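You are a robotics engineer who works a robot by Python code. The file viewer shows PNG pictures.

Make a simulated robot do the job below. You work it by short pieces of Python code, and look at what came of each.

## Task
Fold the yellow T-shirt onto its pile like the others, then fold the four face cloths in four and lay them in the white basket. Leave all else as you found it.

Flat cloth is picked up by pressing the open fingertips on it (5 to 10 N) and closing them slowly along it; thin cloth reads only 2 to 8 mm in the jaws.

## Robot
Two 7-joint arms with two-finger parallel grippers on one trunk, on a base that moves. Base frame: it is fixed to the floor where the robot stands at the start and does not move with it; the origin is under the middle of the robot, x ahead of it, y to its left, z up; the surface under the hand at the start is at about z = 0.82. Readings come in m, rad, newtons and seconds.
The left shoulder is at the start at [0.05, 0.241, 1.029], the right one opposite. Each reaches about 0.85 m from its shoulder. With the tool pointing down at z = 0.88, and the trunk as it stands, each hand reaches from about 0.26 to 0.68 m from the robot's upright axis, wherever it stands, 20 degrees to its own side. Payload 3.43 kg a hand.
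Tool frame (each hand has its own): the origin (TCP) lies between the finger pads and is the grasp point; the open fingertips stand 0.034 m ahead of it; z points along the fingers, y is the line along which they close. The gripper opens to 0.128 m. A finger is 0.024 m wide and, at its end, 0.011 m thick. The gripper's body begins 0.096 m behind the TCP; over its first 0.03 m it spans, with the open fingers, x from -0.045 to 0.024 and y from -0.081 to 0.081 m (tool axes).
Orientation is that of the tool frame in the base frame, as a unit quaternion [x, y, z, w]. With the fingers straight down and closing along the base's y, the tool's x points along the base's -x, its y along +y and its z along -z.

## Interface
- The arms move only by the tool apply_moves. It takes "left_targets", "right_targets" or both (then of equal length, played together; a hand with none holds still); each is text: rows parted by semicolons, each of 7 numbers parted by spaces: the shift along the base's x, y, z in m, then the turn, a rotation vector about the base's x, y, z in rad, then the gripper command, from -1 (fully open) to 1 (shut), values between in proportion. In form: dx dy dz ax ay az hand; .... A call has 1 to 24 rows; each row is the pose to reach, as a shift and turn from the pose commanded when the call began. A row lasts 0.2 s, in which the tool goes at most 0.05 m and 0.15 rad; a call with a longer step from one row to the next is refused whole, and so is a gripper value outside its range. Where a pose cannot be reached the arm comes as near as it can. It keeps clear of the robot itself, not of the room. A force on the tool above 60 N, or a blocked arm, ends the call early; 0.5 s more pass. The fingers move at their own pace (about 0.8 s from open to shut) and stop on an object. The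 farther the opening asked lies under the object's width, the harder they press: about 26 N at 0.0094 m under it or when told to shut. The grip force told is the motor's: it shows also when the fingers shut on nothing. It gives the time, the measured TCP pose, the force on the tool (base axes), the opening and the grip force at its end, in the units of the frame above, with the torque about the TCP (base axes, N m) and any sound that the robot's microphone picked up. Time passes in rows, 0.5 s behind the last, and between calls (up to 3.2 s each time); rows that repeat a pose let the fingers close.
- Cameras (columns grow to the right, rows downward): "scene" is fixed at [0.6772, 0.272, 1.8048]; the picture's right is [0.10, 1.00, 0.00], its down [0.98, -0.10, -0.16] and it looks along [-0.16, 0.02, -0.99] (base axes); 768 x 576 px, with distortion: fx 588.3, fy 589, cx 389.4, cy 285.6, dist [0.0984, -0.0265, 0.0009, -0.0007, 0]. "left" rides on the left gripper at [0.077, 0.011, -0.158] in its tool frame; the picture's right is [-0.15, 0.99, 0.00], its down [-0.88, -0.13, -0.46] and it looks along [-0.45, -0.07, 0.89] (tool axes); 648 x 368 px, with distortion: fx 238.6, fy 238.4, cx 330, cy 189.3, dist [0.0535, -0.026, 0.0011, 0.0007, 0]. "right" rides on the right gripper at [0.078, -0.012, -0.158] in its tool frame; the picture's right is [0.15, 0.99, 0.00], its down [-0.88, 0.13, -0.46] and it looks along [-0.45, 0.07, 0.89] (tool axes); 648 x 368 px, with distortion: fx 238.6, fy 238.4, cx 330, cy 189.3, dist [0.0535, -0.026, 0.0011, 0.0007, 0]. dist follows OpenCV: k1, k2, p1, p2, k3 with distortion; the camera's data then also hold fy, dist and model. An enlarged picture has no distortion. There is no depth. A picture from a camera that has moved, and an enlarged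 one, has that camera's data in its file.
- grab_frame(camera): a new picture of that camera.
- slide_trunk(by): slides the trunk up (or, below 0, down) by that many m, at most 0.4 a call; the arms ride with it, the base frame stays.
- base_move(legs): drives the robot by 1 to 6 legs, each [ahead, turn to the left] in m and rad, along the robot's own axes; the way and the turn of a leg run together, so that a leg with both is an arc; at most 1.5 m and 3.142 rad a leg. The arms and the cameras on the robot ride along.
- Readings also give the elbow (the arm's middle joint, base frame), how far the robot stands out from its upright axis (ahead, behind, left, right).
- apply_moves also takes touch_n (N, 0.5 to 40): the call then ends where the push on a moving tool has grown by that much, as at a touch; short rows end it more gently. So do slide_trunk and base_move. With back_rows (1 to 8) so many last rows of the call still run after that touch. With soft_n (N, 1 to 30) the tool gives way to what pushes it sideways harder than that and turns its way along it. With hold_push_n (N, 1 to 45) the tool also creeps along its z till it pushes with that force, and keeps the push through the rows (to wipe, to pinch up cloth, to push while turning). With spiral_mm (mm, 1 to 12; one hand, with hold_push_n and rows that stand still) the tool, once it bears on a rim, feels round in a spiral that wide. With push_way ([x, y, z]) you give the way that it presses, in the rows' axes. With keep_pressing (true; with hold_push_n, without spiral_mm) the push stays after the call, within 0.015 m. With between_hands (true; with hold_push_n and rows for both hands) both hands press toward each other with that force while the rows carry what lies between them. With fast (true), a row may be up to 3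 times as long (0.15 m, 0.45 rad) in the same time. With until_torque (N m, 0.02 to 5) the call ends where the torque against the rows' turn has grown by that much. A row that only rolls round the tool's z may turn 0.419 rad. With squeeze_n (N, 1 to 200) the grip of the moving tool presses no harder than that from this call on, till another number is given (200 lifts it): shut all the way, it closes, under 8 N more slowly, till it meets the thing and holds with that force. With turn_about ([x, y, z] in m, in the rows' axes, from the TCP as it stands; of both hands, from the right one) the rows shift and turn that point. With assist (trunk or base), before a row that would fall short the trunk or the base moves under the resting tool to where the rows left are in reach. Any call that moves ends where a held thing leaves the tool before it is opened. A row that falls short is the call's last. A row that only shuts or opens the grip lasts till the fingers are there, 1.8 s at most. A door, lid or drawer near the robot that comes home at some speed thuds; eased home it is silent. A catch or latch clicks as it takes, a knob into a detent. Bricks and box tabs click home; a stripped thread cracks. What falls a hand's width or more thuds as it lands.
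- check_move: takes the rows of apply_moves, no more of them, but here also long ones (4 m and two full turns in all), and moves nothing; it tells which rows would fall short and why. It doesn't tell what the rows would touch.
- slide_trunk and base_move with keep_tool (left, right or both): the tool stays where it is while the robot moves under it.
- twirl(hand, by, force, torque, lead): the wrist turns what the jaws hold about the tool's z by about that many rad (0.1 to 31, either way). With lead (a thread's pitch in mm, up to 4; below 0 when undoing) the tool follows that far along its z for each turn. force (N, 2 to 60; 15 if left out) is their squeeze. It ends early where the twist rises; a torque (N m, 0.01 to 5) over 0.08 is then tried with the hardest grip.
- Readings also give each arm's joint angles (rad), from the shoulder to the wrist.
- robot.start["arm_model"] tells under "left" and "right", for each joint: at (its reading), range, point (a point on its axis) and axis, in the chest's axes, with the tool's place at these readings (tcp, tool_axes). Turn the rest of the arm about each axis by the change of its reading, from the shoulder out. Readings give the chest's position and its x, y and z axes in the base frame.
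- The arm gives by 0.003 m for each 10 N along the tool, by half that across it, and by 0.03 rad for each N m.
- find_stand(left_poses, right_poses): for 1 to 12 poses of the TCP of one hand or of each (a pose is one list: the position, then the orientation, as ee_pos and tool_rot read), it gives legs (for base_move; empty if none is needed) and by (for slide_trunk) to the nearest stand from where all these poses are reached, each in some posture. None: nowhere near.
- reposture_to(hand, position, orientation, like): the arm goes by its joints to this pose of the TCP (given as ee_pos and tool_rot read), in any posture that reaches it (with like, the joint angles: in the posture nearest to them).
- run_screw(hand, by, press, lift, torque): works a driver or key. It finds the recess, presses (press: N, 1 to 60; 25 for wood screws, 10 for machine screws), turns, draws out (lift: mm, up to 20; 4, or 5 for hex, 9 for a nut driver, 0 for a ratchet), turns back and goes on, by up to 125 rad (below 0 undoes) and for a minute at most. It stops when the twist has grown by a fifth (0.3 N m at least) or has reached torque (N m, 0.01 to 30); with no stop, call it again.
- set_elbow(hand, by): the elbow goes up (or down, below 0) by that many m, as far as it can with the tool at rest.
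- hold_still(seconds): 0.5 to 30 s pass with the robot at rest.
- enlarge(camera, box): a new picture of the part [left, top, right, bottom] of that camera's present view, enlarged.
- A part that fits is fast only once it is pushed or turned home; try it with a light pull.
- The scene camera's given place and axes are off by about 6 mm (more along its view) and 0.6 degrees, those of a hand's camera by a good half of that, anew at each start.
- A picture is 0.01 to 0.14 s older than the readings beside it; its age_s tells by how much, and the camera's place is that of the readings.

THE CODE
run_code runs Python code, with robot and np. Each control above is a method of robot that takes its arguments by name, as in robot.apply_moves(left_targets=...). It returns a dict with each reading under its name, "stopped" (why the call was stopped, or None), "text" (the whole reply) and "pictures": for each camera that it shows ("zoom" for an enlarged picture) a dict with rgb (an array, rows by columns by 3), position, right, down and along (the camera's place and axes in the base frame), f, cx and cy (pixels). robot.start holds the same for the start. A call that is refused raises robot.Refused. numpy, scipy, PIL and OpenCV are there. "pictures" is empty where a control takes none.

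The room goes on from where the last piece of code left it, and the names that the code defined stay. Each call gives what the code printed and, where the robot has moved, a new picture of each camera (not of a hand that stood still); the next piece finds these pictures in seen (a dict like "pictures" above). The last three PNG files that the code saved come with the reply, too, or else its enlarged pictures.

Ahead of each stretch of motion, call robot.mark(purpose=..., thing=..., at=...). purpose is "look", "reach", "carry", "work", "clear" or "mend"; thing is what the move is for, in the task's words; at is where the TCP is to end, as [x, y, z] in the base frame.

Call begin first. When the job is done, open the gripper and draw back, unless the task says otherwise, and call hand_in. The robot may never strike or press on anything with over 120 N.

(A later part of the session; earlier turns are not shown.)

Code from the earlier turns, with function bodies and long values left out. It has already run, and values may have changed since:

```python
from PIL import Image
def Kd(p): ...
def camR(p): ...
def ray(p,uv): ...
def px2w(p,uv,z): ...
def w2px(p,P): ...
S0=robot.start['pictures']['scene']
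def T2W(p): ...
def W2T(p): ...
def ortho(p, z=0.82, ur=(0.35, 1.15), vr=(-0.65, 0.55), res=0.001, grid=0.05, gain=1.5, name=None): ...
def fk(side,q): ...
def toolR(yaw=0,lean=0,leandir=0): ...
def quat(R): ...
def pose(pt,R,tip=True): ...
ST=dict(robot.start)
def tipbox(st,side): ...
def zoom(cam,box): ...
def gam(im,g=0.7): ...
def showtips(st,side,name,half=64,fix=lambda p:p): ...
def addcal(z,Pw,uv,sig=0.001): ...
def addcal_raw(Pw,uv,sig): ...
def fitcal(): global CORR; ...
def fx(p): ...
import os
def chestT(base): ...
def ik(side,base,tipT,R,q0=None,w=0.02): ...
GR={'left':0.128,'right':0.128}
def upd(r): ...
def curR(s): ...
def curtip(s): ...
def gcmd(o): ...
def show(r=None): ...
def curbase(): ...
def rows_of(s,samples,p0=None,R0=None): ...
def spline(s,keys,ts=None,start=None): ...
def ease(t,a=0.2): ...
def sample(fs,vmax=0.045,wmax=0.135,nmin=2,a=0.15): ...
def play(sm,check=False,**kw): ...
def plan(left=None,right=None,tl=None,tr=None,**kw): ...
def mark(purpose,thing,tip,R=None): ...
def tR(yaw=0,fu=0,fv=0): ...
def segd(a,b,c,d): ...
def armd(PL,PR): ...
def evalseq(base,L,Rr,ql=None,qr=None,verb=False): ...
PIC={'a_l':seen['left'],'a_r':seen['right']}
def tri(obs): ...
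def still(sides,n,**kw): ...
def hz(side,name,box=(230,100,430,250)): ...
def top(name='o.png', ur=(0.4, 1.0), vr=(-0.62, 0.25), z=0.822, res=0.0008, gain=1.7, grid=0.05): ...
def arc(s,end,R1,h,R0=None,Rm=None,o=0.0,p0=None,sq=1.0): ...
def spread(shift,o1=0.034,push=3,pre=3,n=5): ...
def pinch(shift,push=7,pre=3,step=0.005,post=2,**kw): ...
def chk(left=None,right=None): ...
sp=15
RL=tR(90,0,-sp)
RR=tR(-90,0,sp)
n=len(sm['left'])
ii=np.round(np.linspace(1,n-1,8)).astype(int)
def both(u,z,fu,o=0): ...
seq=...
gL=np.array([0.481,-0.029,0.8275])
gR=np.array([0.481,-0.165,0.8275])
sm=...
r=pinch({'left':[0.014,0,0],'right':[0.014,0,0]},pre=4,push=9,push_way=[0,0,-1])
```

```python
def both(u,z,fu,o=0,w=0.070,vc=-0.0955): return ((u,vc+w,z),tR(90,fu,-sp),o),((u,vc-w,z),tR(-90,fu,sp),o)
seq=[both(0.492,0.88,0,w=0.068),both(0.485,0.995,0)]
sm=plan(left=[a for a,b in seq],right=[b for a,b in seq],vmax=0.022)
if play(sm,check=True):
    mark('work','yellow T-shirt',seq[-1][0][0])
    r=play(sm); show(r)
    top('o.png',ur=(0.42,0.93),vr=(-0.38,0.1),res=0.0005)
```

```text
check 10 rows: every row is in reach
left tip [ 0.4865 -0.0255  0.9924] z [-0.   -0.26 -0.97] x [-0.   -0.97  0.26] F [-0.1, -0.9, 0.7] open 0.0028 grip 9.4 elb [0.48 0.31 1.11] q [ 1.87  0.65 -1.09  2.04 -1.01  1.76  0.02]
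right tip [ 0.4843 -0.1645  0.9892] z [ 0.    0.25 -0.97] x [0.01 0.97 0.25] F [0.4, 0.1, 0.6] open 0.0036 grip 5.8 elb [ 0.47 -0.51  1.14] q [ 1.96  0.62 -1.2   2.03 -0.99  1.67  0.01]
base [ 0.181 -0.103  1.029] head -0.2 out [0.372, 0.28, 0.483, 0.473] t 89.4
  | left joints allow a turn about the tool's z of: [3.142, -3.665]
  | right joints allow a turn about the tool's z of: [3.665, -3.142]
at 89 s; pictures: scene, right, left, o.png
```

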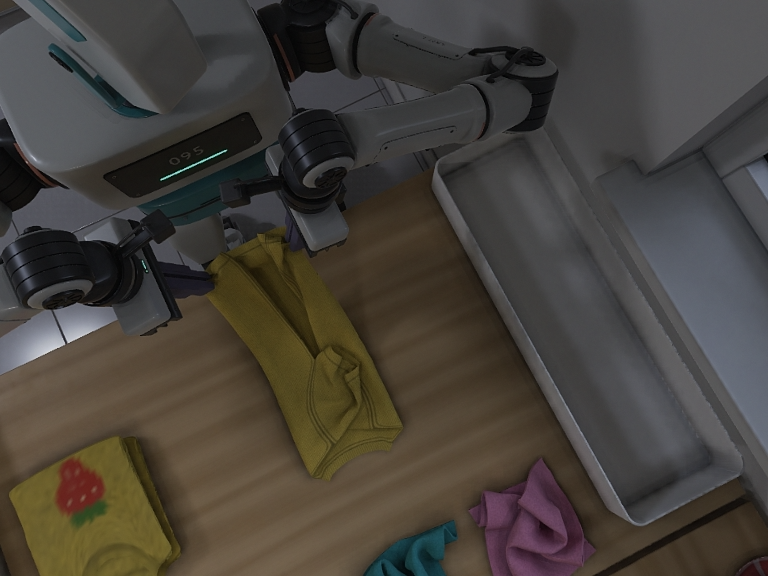

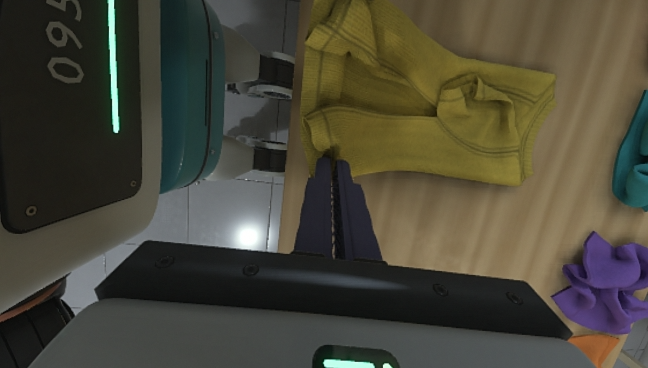

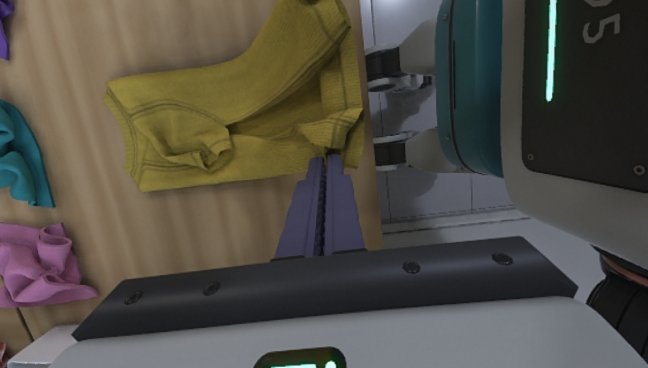

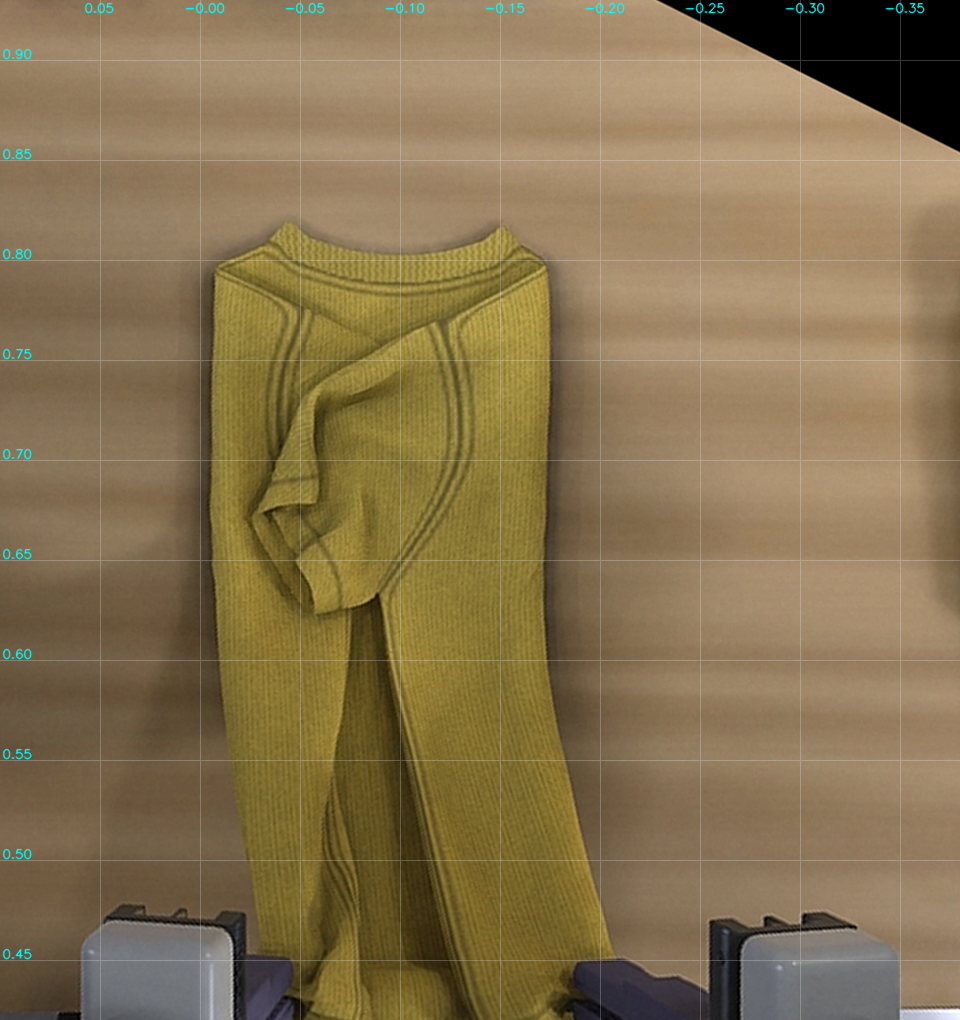

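```python
vc=-0.091
seq=[both(0.60,0.992,-4,vc=vc),both(0.695,0.953,-7,vc=vc),both(0.748,0.89,-8,vc=vc),both(0.760,0.852,-8,vc=vc)]
sm=plan(left=[a for a,b in seq],right=[b for a,b in seq],vmax=0.028)
if play(sm,check=True):
    mark('work','yellow T-shirt',seq[-1][0][0])
    r=play(sm); show(r)
    top('o.png',ur=(0.42,0.93),vr=(-0.38,0.1),res=0.0005)
```

```text
check 16 rows: every row is in reach
left tip [ 0.7588 -0.0219  0.8513] z [-0.14 -0.26 -0.96] x [ 0.02 -0.97  0.26] F [0.0, -0.2, -0.7] open 0.0028 grip 9.6 elb [0.54 0.19 1.06] q [ 1.64  0.24 -1.4   0.81 -1.35  1.72 -0.95]
right tip [ 0.7609 -0.1635  0.8525] z [-0.14  0.26 -0.96] x [0.02 0.97 0.26] F [-0.1, -0.4, -0.1] open 0.0036 grip 5.6 elb [ 0.54 -0.37  1.06] q [ 1.66  0.16 -1.42  0.72 -1.34  1.71 -0.96]
base [ 0.181 -0.103  1.03 ] head -0.2 out [0.67, 0.28, 0.362, 0.337] t 93.3
  | left joints allow a turn about the tool's z of: [1.92, -4.014]
  | right joints allow a turn about the tool's z of: [4.014, -1.92]
at 93 s; pictures: scene, right, left, o.png
```

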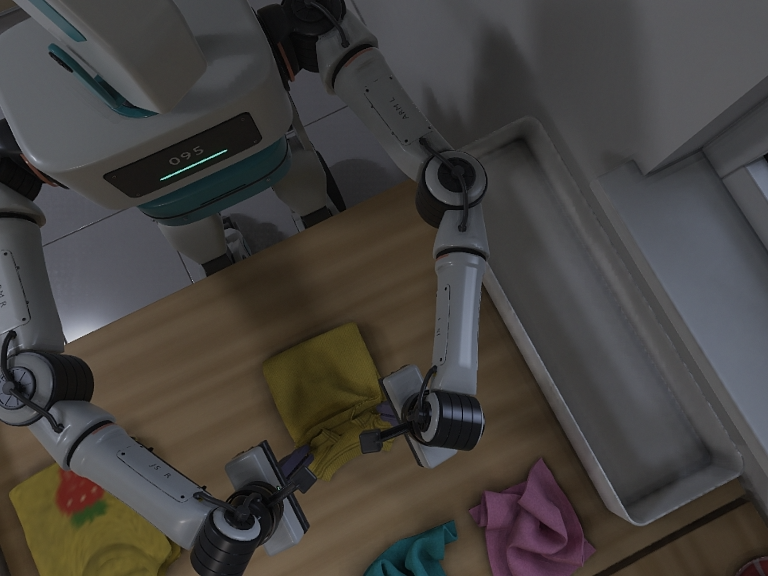

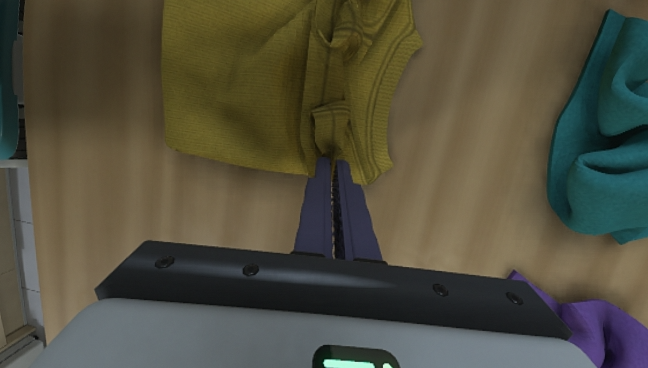

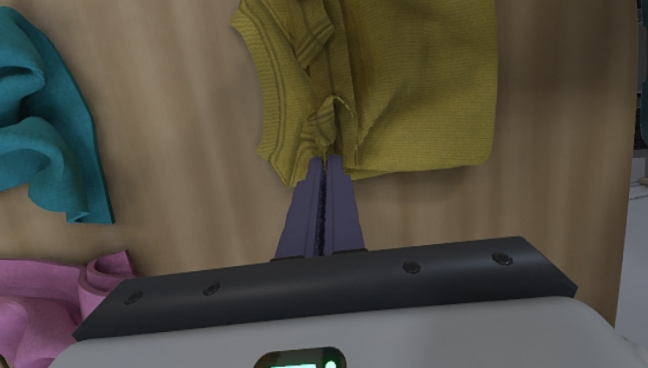

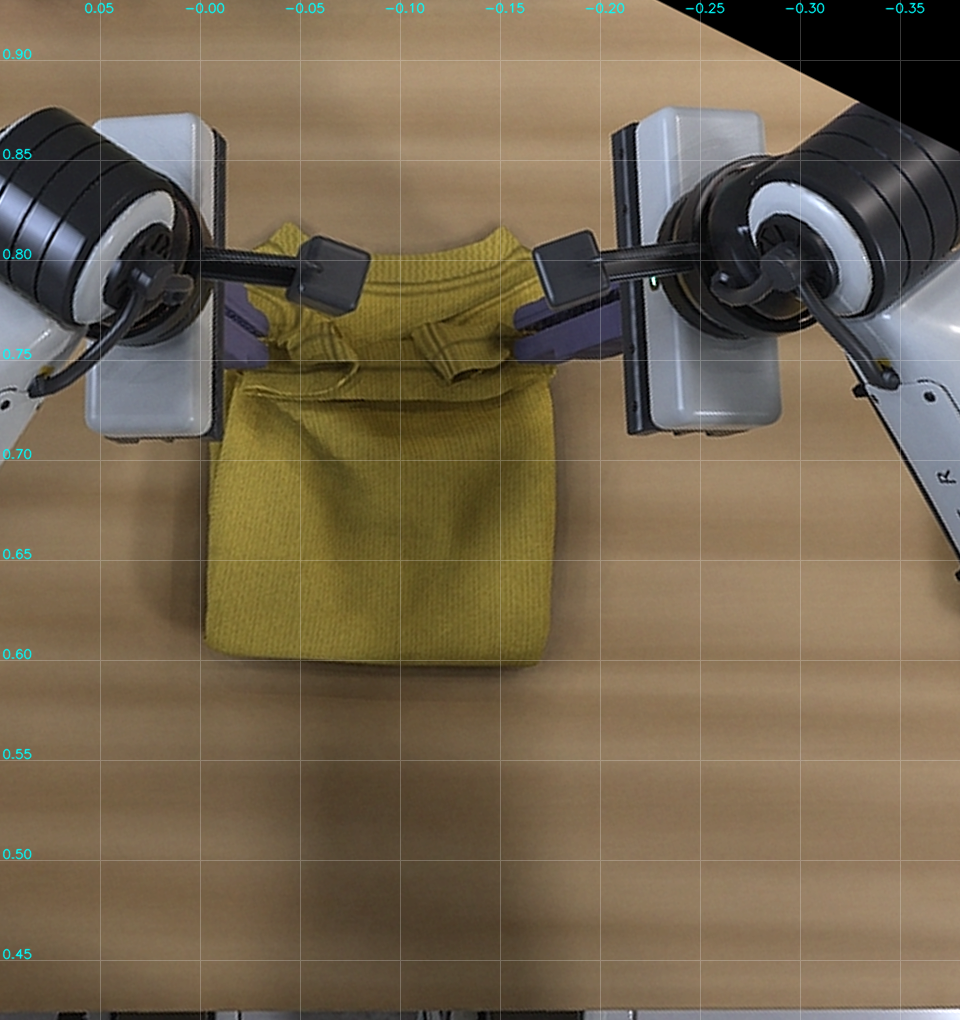

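```python
seq=[both(0.763,0.851,-7,0.022,vc=vc),both(0.767,0.845,-5,0.022,vc=vc),both(0.83,0.840,10,0.022,vc=vc),both(0.84,0.885,16,0.022,vc=vc,w=0.08)]
sm=plan(left=[a for a,b in seq],right=[b for a,b in seq],tl=[0.1,0.35,0.75,1],tr=[0.1,0.35,0.75,1],nmin=13,a=0.05)
if play(sm,check=True):
    mark('clear','yellow T-shirt',seq[-1][0][0])
    r=play(sm); show(r)
    top('o.png',ur=(0.52,0.93),vr=(-0.3,0.1),res=0.0005)
    hz('left','a.png',(300,30,560,230)); hz('right','b.png',(100,30,360,230))
```

```text
check 13 rows: every row is in reach
left tip [ 0.8405 -0.0097  0.8863] z [ 0.27 -0.24 -0.93] x [-0.03 -0.97  0.25] F [0.2, 0.0, 0.5] open 0.0218 grip 0.0 elb [0.53 0.22 1.07] q [ 1.69  0.35 -1.42  1.01 -1.55  1.43 -0.89]
right tip [ 0.841  -0.1685  0.8847] z [ 0.27  0.25 -0.93] x [-0.04  0.97  0.25] F [0.1, 0.0, 0.2] open 0.0218 grip 0.0 elb [ 0.53 -0.41  1.08] q [ 1.71  0.27 -1.45  0.97 -1.53  1.4  -0.87]
base [ 0.181 -0.103  1.03 ] head -0.2 out [0.688, 0.28, 0.395, 0.373] t 96.5
  | left joints allow a turn about the tool's z of: [2.094, -3.84]
  | right joints allow a turn about the tool's z of: [3.84, -2.094]
at 97 s; pictures: scene, right, left, o.png, a.png, b.png
```

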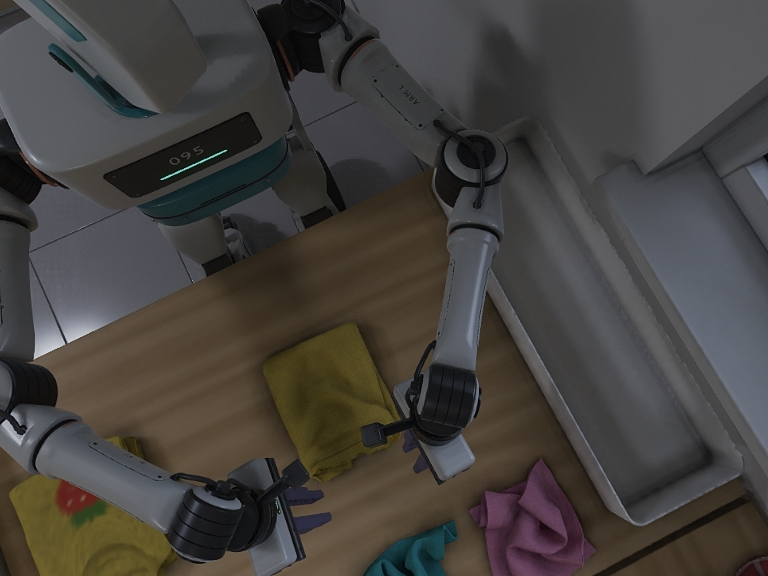

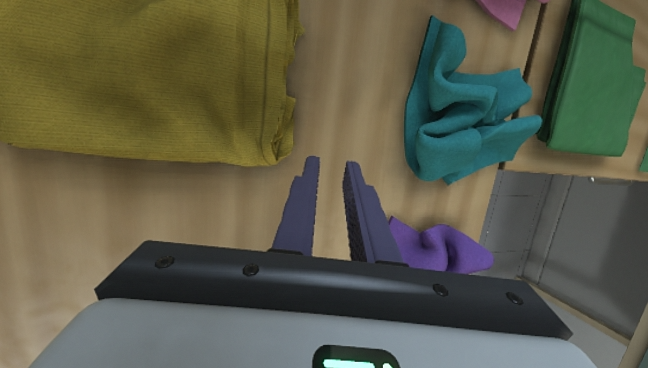

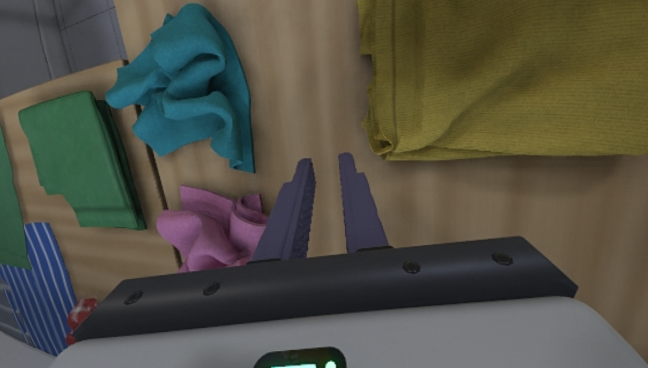

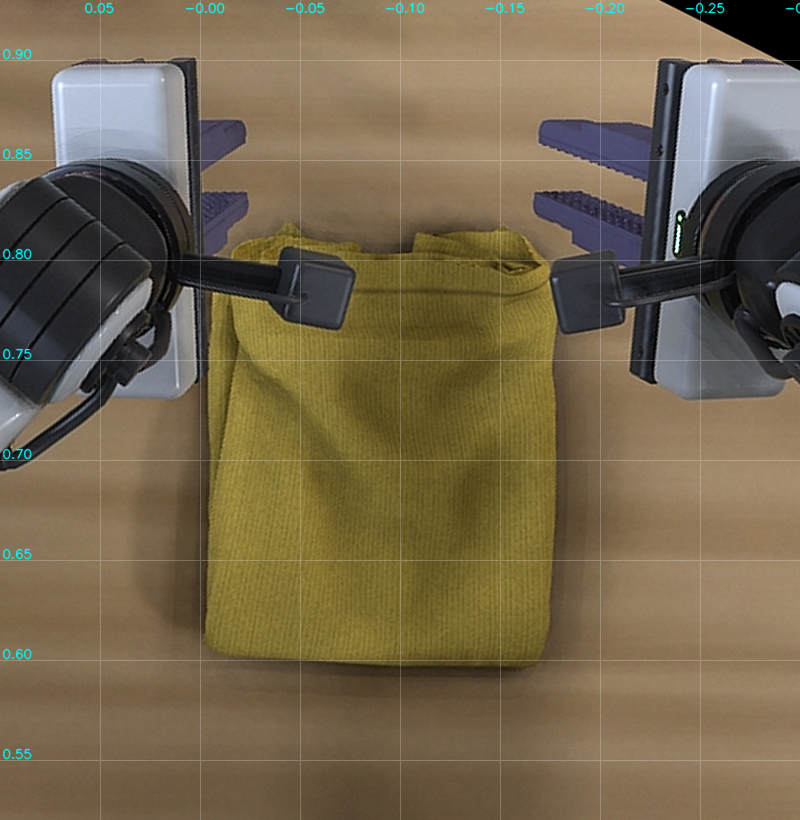

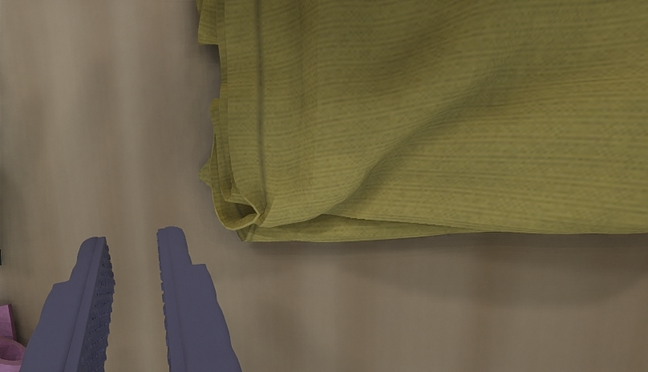

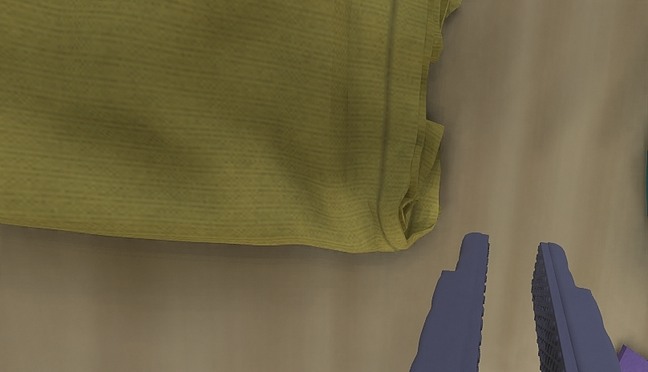

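```python
c0=np.array([0.733,-0.090,0.845])
sm=plan(left=[((0.80,0.06,0.915),tR(90,8,-12),0.022),((0.78,0.12,0.92),tR(90,3,-10),0.036)],
        right=[((0.79,-0.14,0.90),tR(-50,8,8),0.08),(c0+[0,0,0.03],toolR(0),0.112),(c0,toolR(0),0.112)],tr=[0.4,0.82,1],tl=[0.4,1])
n=len(sm['left']); ii=np.round(np.linspace(1,n-1,6)).astype(int)
spin=[(c0+np.array([-0.125,-0.01,0])*f+[0,0,-0.015],toolR(-180*f),0.112) for f in np.linspace(0,1,7)]
if chk([sm['left'][i] for i in ii]+[sm['left'][-1]]*3,[sm['right'][i] for i in ii]+spin[:3]):
    mark('reach','yellow T-shirt',c0)
    r=play(sm); show(r)
    r=still(['right'],7,hold_push_n=5); show(r)
    top('o.png',ur=(0.45,0.93),vr=(-0.3,0.1),res=0.0005)
```

```text
every row is in reach
left tip [0.7831 0.1191 0.9174] z [ 0.05 -0.18 -0.98] x [-0.   -0.98  0.18] F [0.3, 0.1, -0.9] open 0.0359 grip 0.1 elb [0.5  0.27 1.09] q [ 1.77  0.52 -1.4   0.97 -1.44  1.76 -1.07]
right tip [ 0.7343 -0.0905  0.8466] z [ 0. -0. -1.] x [-1.  0. -0.] F [0.6, 0.1, 0.4] open 0.1122 grip 0.1 elb [ 0.53 -0.31  1.07] q [ 1.71 -0.04 -1.51  0.86 -1.5   1.7  -2.23]
base [ 0.181 -0.103  1.03 ] head -0.2 out [0.659, 0.28, 0.443, 0.294] t 100.7
  | left joints allow a turn about the tool's z of: [1.92, -4.014]
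  | right joints allow a turn about the tool's z of: [5.236, -0.698]
left tip [0.783  0.1192 0.9175] z [ 0.05 -0.18 -0.98] x [-0.   -0.98  0.18] F [-0.1, -0.4, 0.5] open 0.0359 grip 0.0 elb [0.5  0.27 1.09] q [ 1.77  0.52 -1.4   0.97 -1.44  1.76 -1.07]
right tip [ 0.7353 -0.0897  0.8321] z [ 0. -0. -1.] x [-1.  0. -0.] F [-0.9, -0.4, 2.5] open 0.1122 grip 0.2 elb [ 0.53 -0.32  1.07] q [ 1.69 -0.04 -1.52  0.88 -1.51  1.68 -2.22]
base [ 0.181 -0.103  1.03 ] head -0.2 out [0.659, 0.28, 0.443, 0.293] t 102.5
  | left_mean force: [0.03, 0.03, 0.3]
  | right_mean force: [0.04, 0.2, 0.56]
  | right joints allow a turn about the tool's z of: [5.236, -0.698]
at 103 s; pictures: scene, right, left, o.png
```

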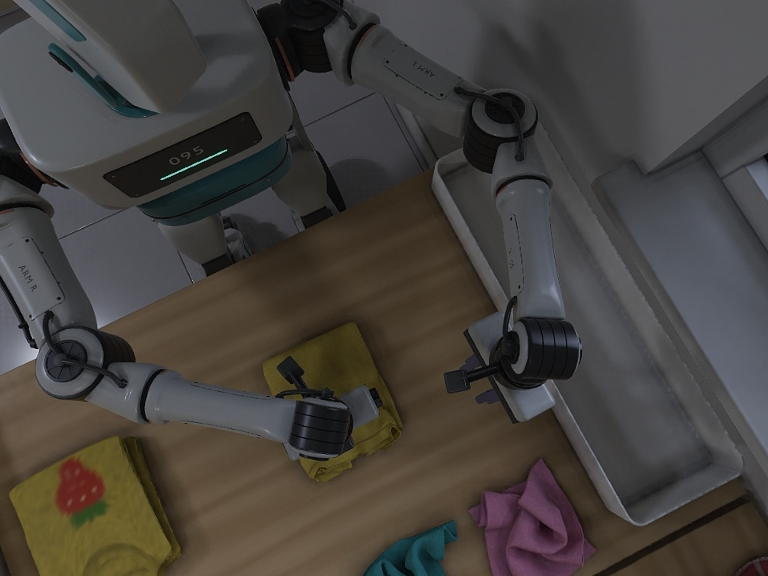

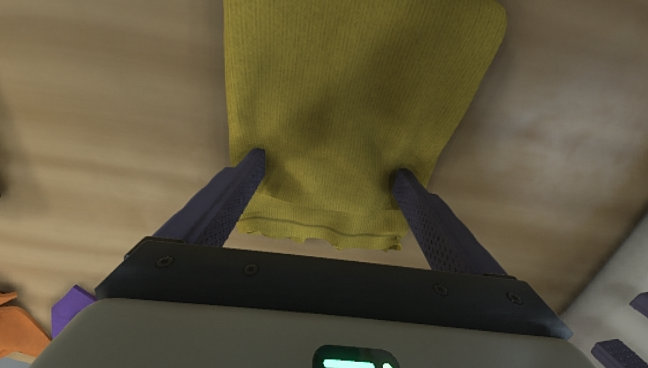

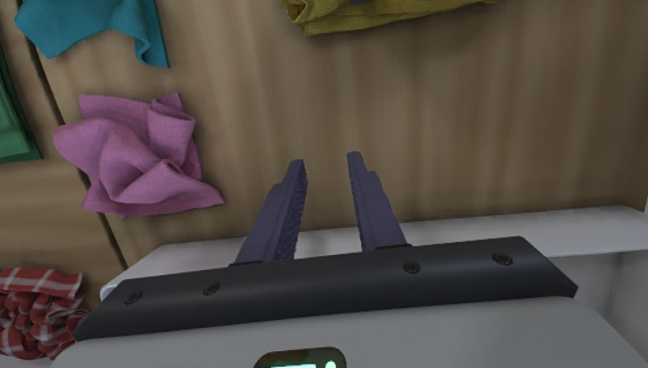

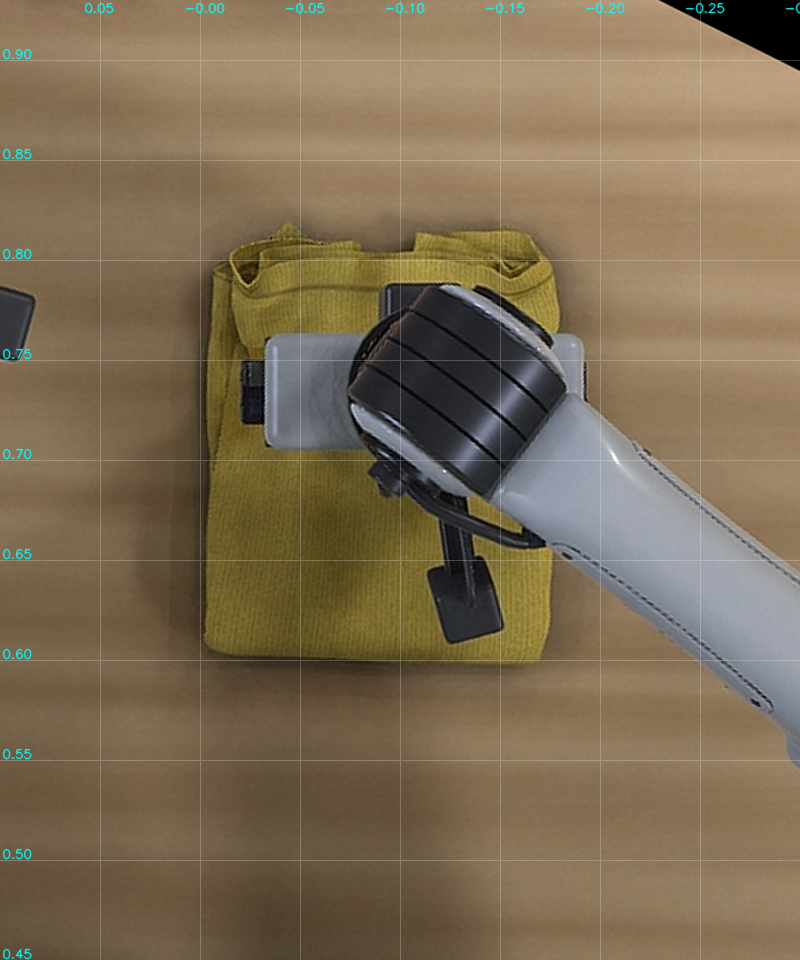

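```python
def twist(side,ang,d,n,pre=0,push=6):
    d=T2W(d); rows=['0 0 0 0 0 0 %.4f'%gcmd(GR[side])]*pre
    for i in range(1,n+1):
        f=ease(i/n,0.15); rows.append('%.5f %.5f %.5f 0 0 %.4f %.4f'%(*(d*f),np.radians(ang)*f,gcmd(GR[side])))
    return upd(robot.apply_moves(**{side+'_targets':'; '.join(rows)},hold_push_n=push))
mark('work','yellow T-shirt',(0.608,-0.10,0.83))
r=twist('right',-20,[-0.012,-0.001,0],5,pre=4); show(r); print(W2T(ST['right_torque']))
top('o.png',ur=(0.45,0.93),vr=(-0.3,0.1),res=0.0005)
```

```text
left tip [0.7827 0.1193 0.9178] z [ 0.05 -0.17 -0.98] x [-0.   -0.98  0.18] F [-0.7, -0.7, -0.1] open 0.0359 grip 0.0 elb [0.5  0.27 1.09] q [ 1.77  0.52 -1.4   0.97 -1.44  1.76 -1.07]
right tip [ 0.7223 -0.0909  0.8288] z [ 0.01 -0.01 -1.  ] x [-0.94  0.34 -0.01] F [-0.5, -0.5, 6.1] open 0.1122 grip 0.0 elb [ 0.54 -0.33  1.07] q [ 1.69  0.   -1.53  0.98 -1.51  1.67 -1.82]
base [ 0.18  -0.103  1.03 ] head -0.2 out [0.658, 0.28, 0.444, 0.292] t 104.8
  | right joints allow a turn about the tool's z of: [4.887, -1.047]
[-0.06108117 -0.01921172  0.12      ]
at 105 s; pictures: scene, right, o.png
```

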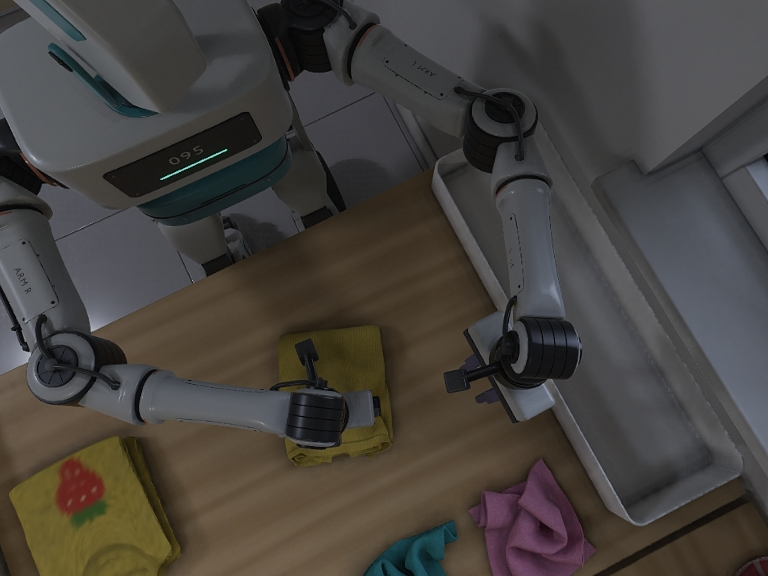

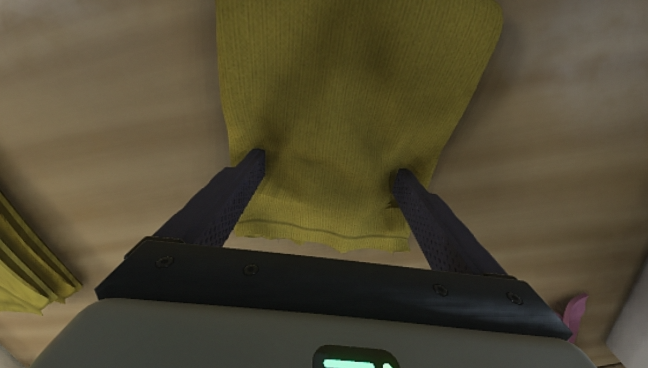

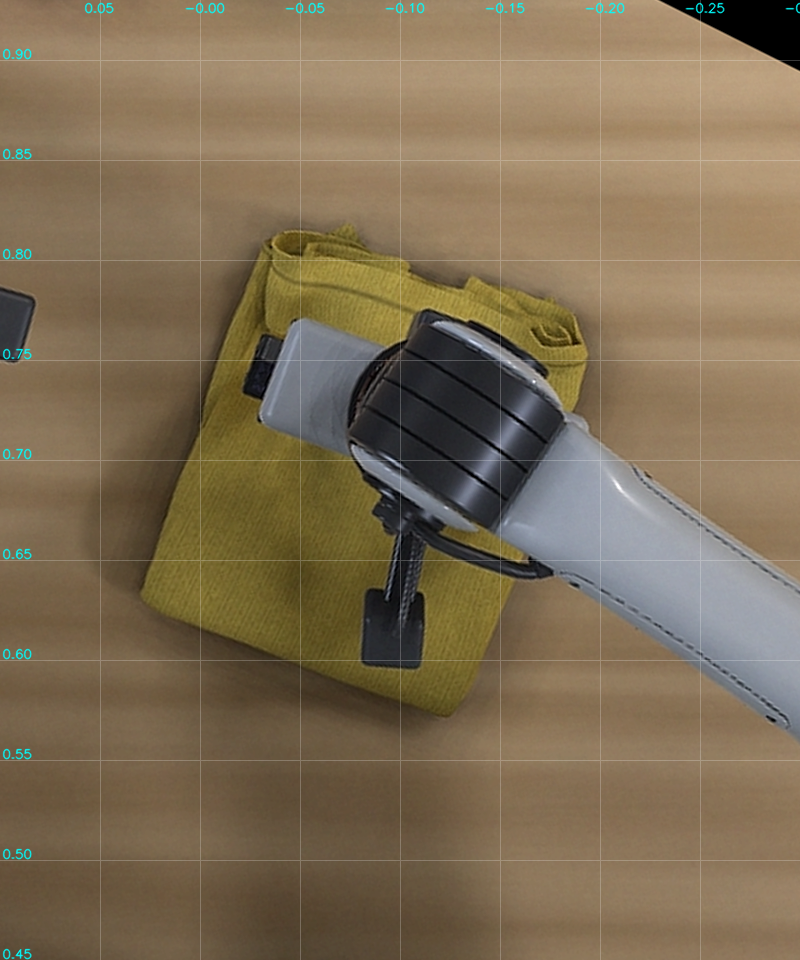

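```python
r=twist('right',-162,[-0.117,-0.010,0],24,push=6); show(r); print(W2T(ST['right_torque']))
top('o.png',ur=(0.43,0.93),vr=(-0.3,0.1),res=0.0005)
```

```text
left tip [0.7828 0.1192 0.9177] z [ 0.05 -0.17 -0.98] x [-0.   -0.98  0.18] F [0.5, 0.1, 0.1] open 0.0359 grip 0.1 elb [0.5  0.27 1.09] q [ 1.77  0.52 -1.4   0.97 -1.44  1.76 -1.07]
right tip [ 0.6054 -0.1013  0.8278] z [ 0.  0. -1.] x [ 1.   -0.03  0.  ] F [0.9, -0.2, 5.8] open 0.1123 grip 0.0 elb [ 0.53 -0.39  1.09] q [ 1.75  0.22 -1.57  1.61 -1.39  1.6   1.42]
base [ 0.18  -0.103  1.03 ] head -0.2 out [0.658, 0.28, 0.444, 0.341] t 110.1
  | right joints allow a turn about the tool's z of: [1.571, -4.363]
[ 0.01559548 -0.07040441  0.13      ]
at 110 s; pictures: scene, right, o.png
```

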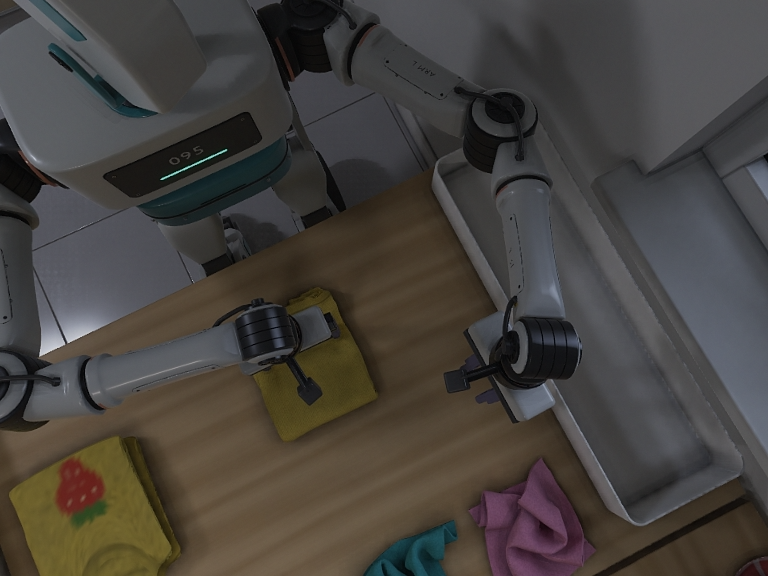

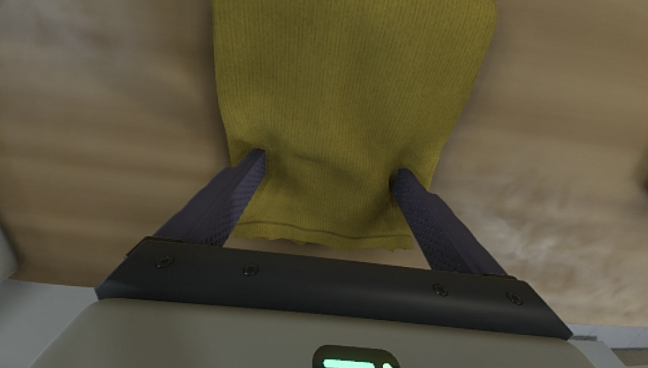

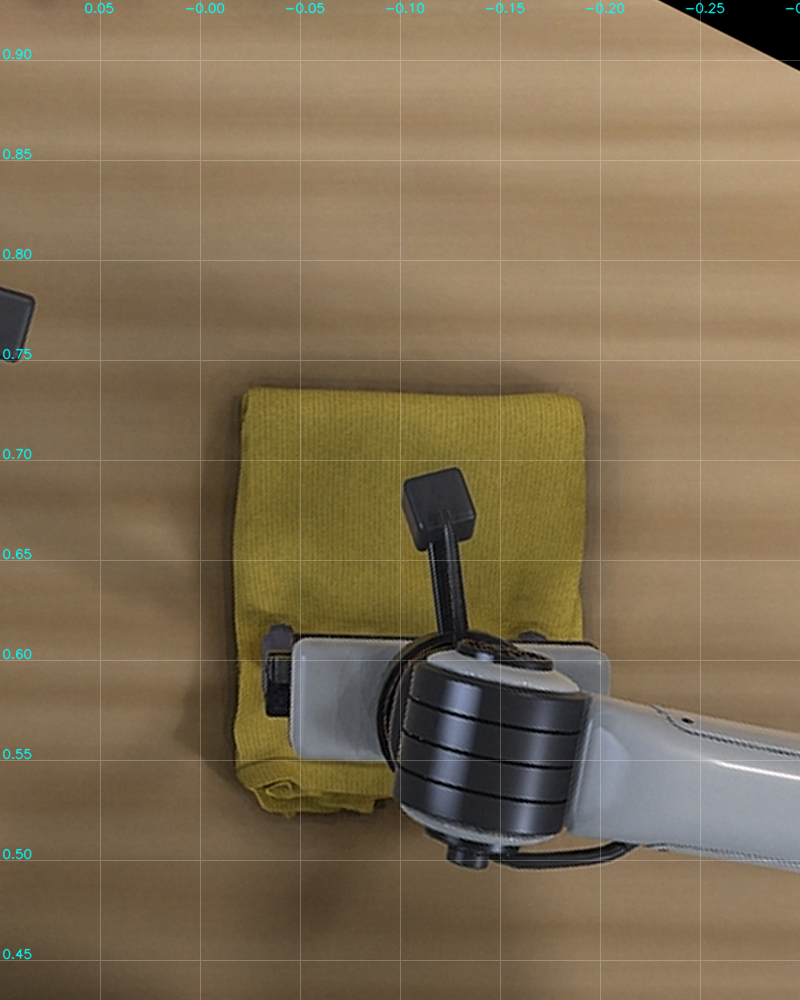

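```python
Sx=fx(S0); d=PIC['d_r']
print('shoulder L',tri([(Sx,(170.5,556)),(d,(247,156))]))
print('collar',tri([(Sx,(119,554.5)),(d,(111,73))]))
for z in (0.86,0.87,0.88):
    print(z,W2T(px2w(Sx,[(120,436),(9,493),(170.5,556),(65,460)],z)).round(3)[:,:2].tolist())
a=ortho(Sx,z=0.87,ur=(0.55,0.9),vr=(-0.65,-0.35),res=0.0006,gain=1.7,name='o.png')
b=ortho(d,z=0.87,ur=(0.55,0.9),vr=(-0.65,-0.35),res=0.0006,gain=1.2,name='o2.png')
Image.fromarray(np.hstack([np.array(Image.open('o.png')),np.array(Image.open('o2.png'))])).save('o.png'); os.remove('o2.png')
```

```text
shoulder L [ 0.79817439 -0.39534804  0.84995122]
collar [ 0.75610699 -0.44883223  0.89977998]
0.86 [[0.607, -0.4], [0.608, -0.571], [0.8, -0.396], [0.602, -0.484]]
0.87 [[0.608, -0.395], [0.609, -0.565], [0.799, -0.392], [0.603, -0.479]]
0.88 [[0.609, -0.391], [0.611, -0.559], [0.798, -0.388], [0.604, -0.473]]
at 110 s; pictures: o.png
```

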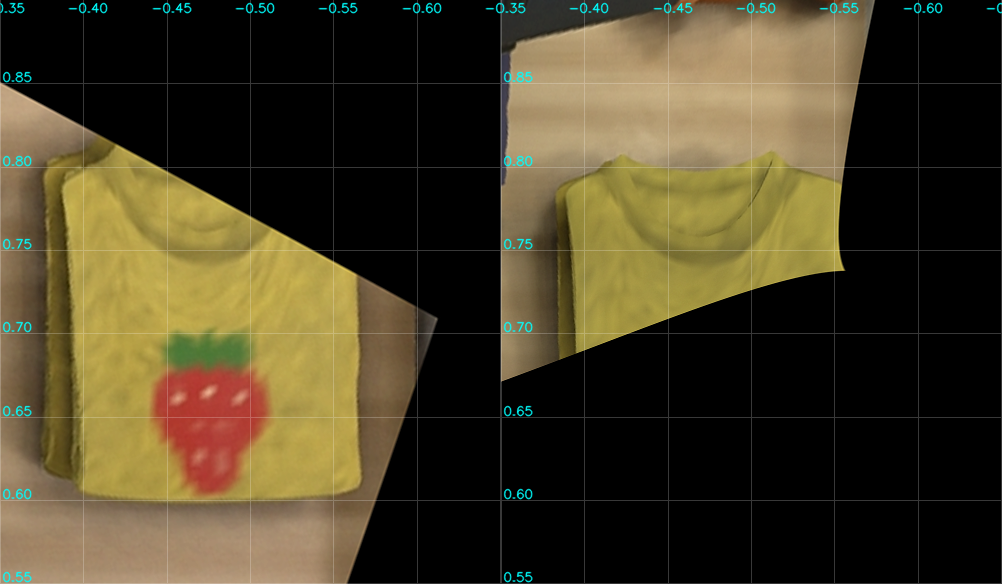

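```python
def pile_seq(fuL,fvL,fuR,fvR):
    L=[];R_=[]
    for (u,z),k in zip([(0.85,1.11),(0.85,1.06),(0.78,1.06),(0.70,0.975),(0.615,0.89)],[1,1,1,1,1]):
        L.append(((u,-0.412,z),tR(90,fuL,fvL),0)); R_.append(((u,-0.548,z),tR(-90,fuR,fvR),0))
    return L,R_
qL=[1.64,0.24,-1.4,0.81,-1.35,1.72,-0.95]; qR=[1.66,0.16,-1.42,0.72,-1.34,1.71,-0.96]
for base in [(0.205,-0.116,-28,0.1),(0.205,-0.116,-22,0.1),(0.205,-0.116,-35,0.1),(0.205,-0.116,-28,0.15),(0.20,-0.2,-25,0.1),(0.2,-0.3,-15,0.1)]:
    for a in [(35,-40,42,0),(40,-35,45,5),(30,-30,35,5)]:
        print(base,a,evalseq(base,*pile_seq(*a),qL,qR))
```

```text
(0.205, -0.116, -28, 0.1) (35, -40, 42, 0) errL 0.000 errR 0.000 dist 0.155 elbV 0.03 q4L 1.26 q4R 0.57
(0.205, -0.116, -28, 0.1) (40, -35, 45, 5) errL 0.000 errR 0.000 dist 0.154 elbV 0.01 q4L 1.26 q4R 0.66
(0.205, -0.116, -28, 0.1) (30, -30, 35, 5) errL 0.000 errR 0.014 dist 0.151 elbV 0.00 q4L 1.02 q4R 0.13
(0.205, -0.116, -22, 0.1) (35, -40, 42, 0) errL 0.000 errR 0.000 dist 0.155 elbV 0.03 q4L 1.10 q4R 0.85
(0.205, -0.116, -22, 0.1) (40, -35, 45, 5) errL 0.000 errR 0.000 dist 0.154 elbV 0.01 q4L 1.10 q4R 0.90
(0.205, -0.116, -22, 0.1) (30, -30, 35, 5) errL 0.000 errR 0.000 dist 0.154 elbV 0.00 q4L 0.82 q4R 0.33
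(0.205, -0.116, -35, 0.1) (35, -40, 42, 0) errL 0.000 errR 0.010 dist 0.154 elbV 0.02 q4L 1.42 q4R 0.13
(0.205, -0.116, -35, 0.1) (40, -35, 45, 5) errL 0.000 errR 0.006 dist 0.153 elbV 0.00 q4L 1.42 q4R 0.14
(0.205, -0.116, -35, 0.1) (30, -30, 35, 5) errL 0.000 errR 0.034 dist 0.148 elbV -0.00 q4L 1.22 q4R 0.13
(0.205, -0.116, -28, 0.15) (35, -40, 42, 0) errL 0.000 errR 0.000 dist 0.155 elbV 0.03 q4L 1.34 q4R 0.74
(0.205, -0.116, -28, 0.15) (40, -35, 45, 5) errL 0.000 errR 0.000 dist 0.154 elbV 0.01 q4L 1.34 q4R 0.80
(0.205, -0.116, -28, 0.15) (30, -30, 35, 5) errL 0.000 errR 0.005 dist 0.153 elbV 0.00 q4L 1.13 q4R 0.14
(0.2, -0.2, -25, 0.1) (35, -40, 42, 0) errL 0.000 errR 0.000 dist 0.155 elbV 0.03 q4L 1.45 q4R 0.90
(0.2, -0.2, -25, 0.1) (40, -35, 45, 5) errL 0.000 errR 0.000 dist 0.154 elbV 0.00 q4L 1.48 q4R 0.97
(0.2, -0.2, -25, 0.1) (30, -30, 35, 5) errL 0.000 errR 0.000 dist 0.154 elbV -0.00 q4L 1.27 q4R 0.49
(0.2, -0.3, -15, 0.1) (35, -40, 42, 0) errL 0.000 errR 0.000 dist 0.155 elbV 0.03 q4L 1.48 q4R 1.26
(0.2, -0.3, -15, 0.1) (40, -35, 45, 5) errL 0.000 errR 0.000 dist 0.154 elbV 0.01 q4L 1.53 q4R 1.33
(0.2, -0.3, -15, 0.1) (30, -30, 35, 5) errL 0.000 errR 0.000 dist 0.154 elbV 0.00 q4L 1.32 q4R 1.04
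at 110 s; pictures: none, as the robot has not moved
```

```python
gL=np.array([0.7245,-0.038,0.83]); gR=np.array([0.721,-0.173,0.83]); RL=tR(90,-7,-19); RR=tR(-90,-7,11)
p=curtip('right')
sm=plan(left=[((0.77,0.10,0.915),tR(90,1,-12),0.034),((0.735,0.0,0.895),RL,0.034),(gL+[0,0,0.035],RL,0.034)],
        right=[(p+[0,0,0.04],toolR(-178),0.112),((0.69,-0.165,0.89),tR(-120,-3,7),0.05),(gR+[0,0,0.035],RR,0.034)],tl=[0.3,0.75,1],tr=[0.18,0.68,1])
if play(sm,check=True):
    mark('reach','yellow T-shirt',gL)
    r=play(sm); show(r)
    top('o.png',ur=(0.48,0.8),vr=(-0.25,0.05),res=0.0004)
    ortho(zoom('left',(200,40,460,260)),z=0.83,ur=(0.64,0.8),vr=(-0.12,0.04),res=0.0003,gain=1.2,name='o2.png',grid=0.02)
    ortho(zoom('right',(200,40,460,260)),z=0.83,ur=(0.64,0.8),vr=(-0.24,-0.08),res=0.0003,gain=1.2,name='o3.png',grid=0.02)
```

```text
check 18 rows: every row is in reach
left tip [ 0.7236 -0.0383  0.8646] z [-0.12 -0.33 -0.94] x [ 0.02 -0.94  0.33] F [-0.4, -0.1, -0.4] open 0.0336 grip 0.0 elb [0.53 0.23 1.06] q [ 1.64  0.38 -1.39  1.12 -1.28  1.64 -0.78]
right tip [ 0.722  -0.1734  0.8628] z [-0.12  0.19 -0.97] x [0.02 0.98 0.19] F [0.4, -0.2, -0.5] open 0.0345 grip 0.1 elb [ 0.53 -0.42  1.06] q [ 1.66  0.28 -1.38  1.05 -1.38  1.75 -0.74]
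base [ 0.181 -0.103  1.03 ] head -0.2 out [0.628, 0.28, 0.407, 0.378] t 116.1
  | left joints allow a turn about the tool's z of: [2.094, -3.84]
  | right joints allow a turn about the tool's z of: [3.84, -2.269]
at 116 s; pictures: scene, right, left, o.png, o2.png, o3.png
```

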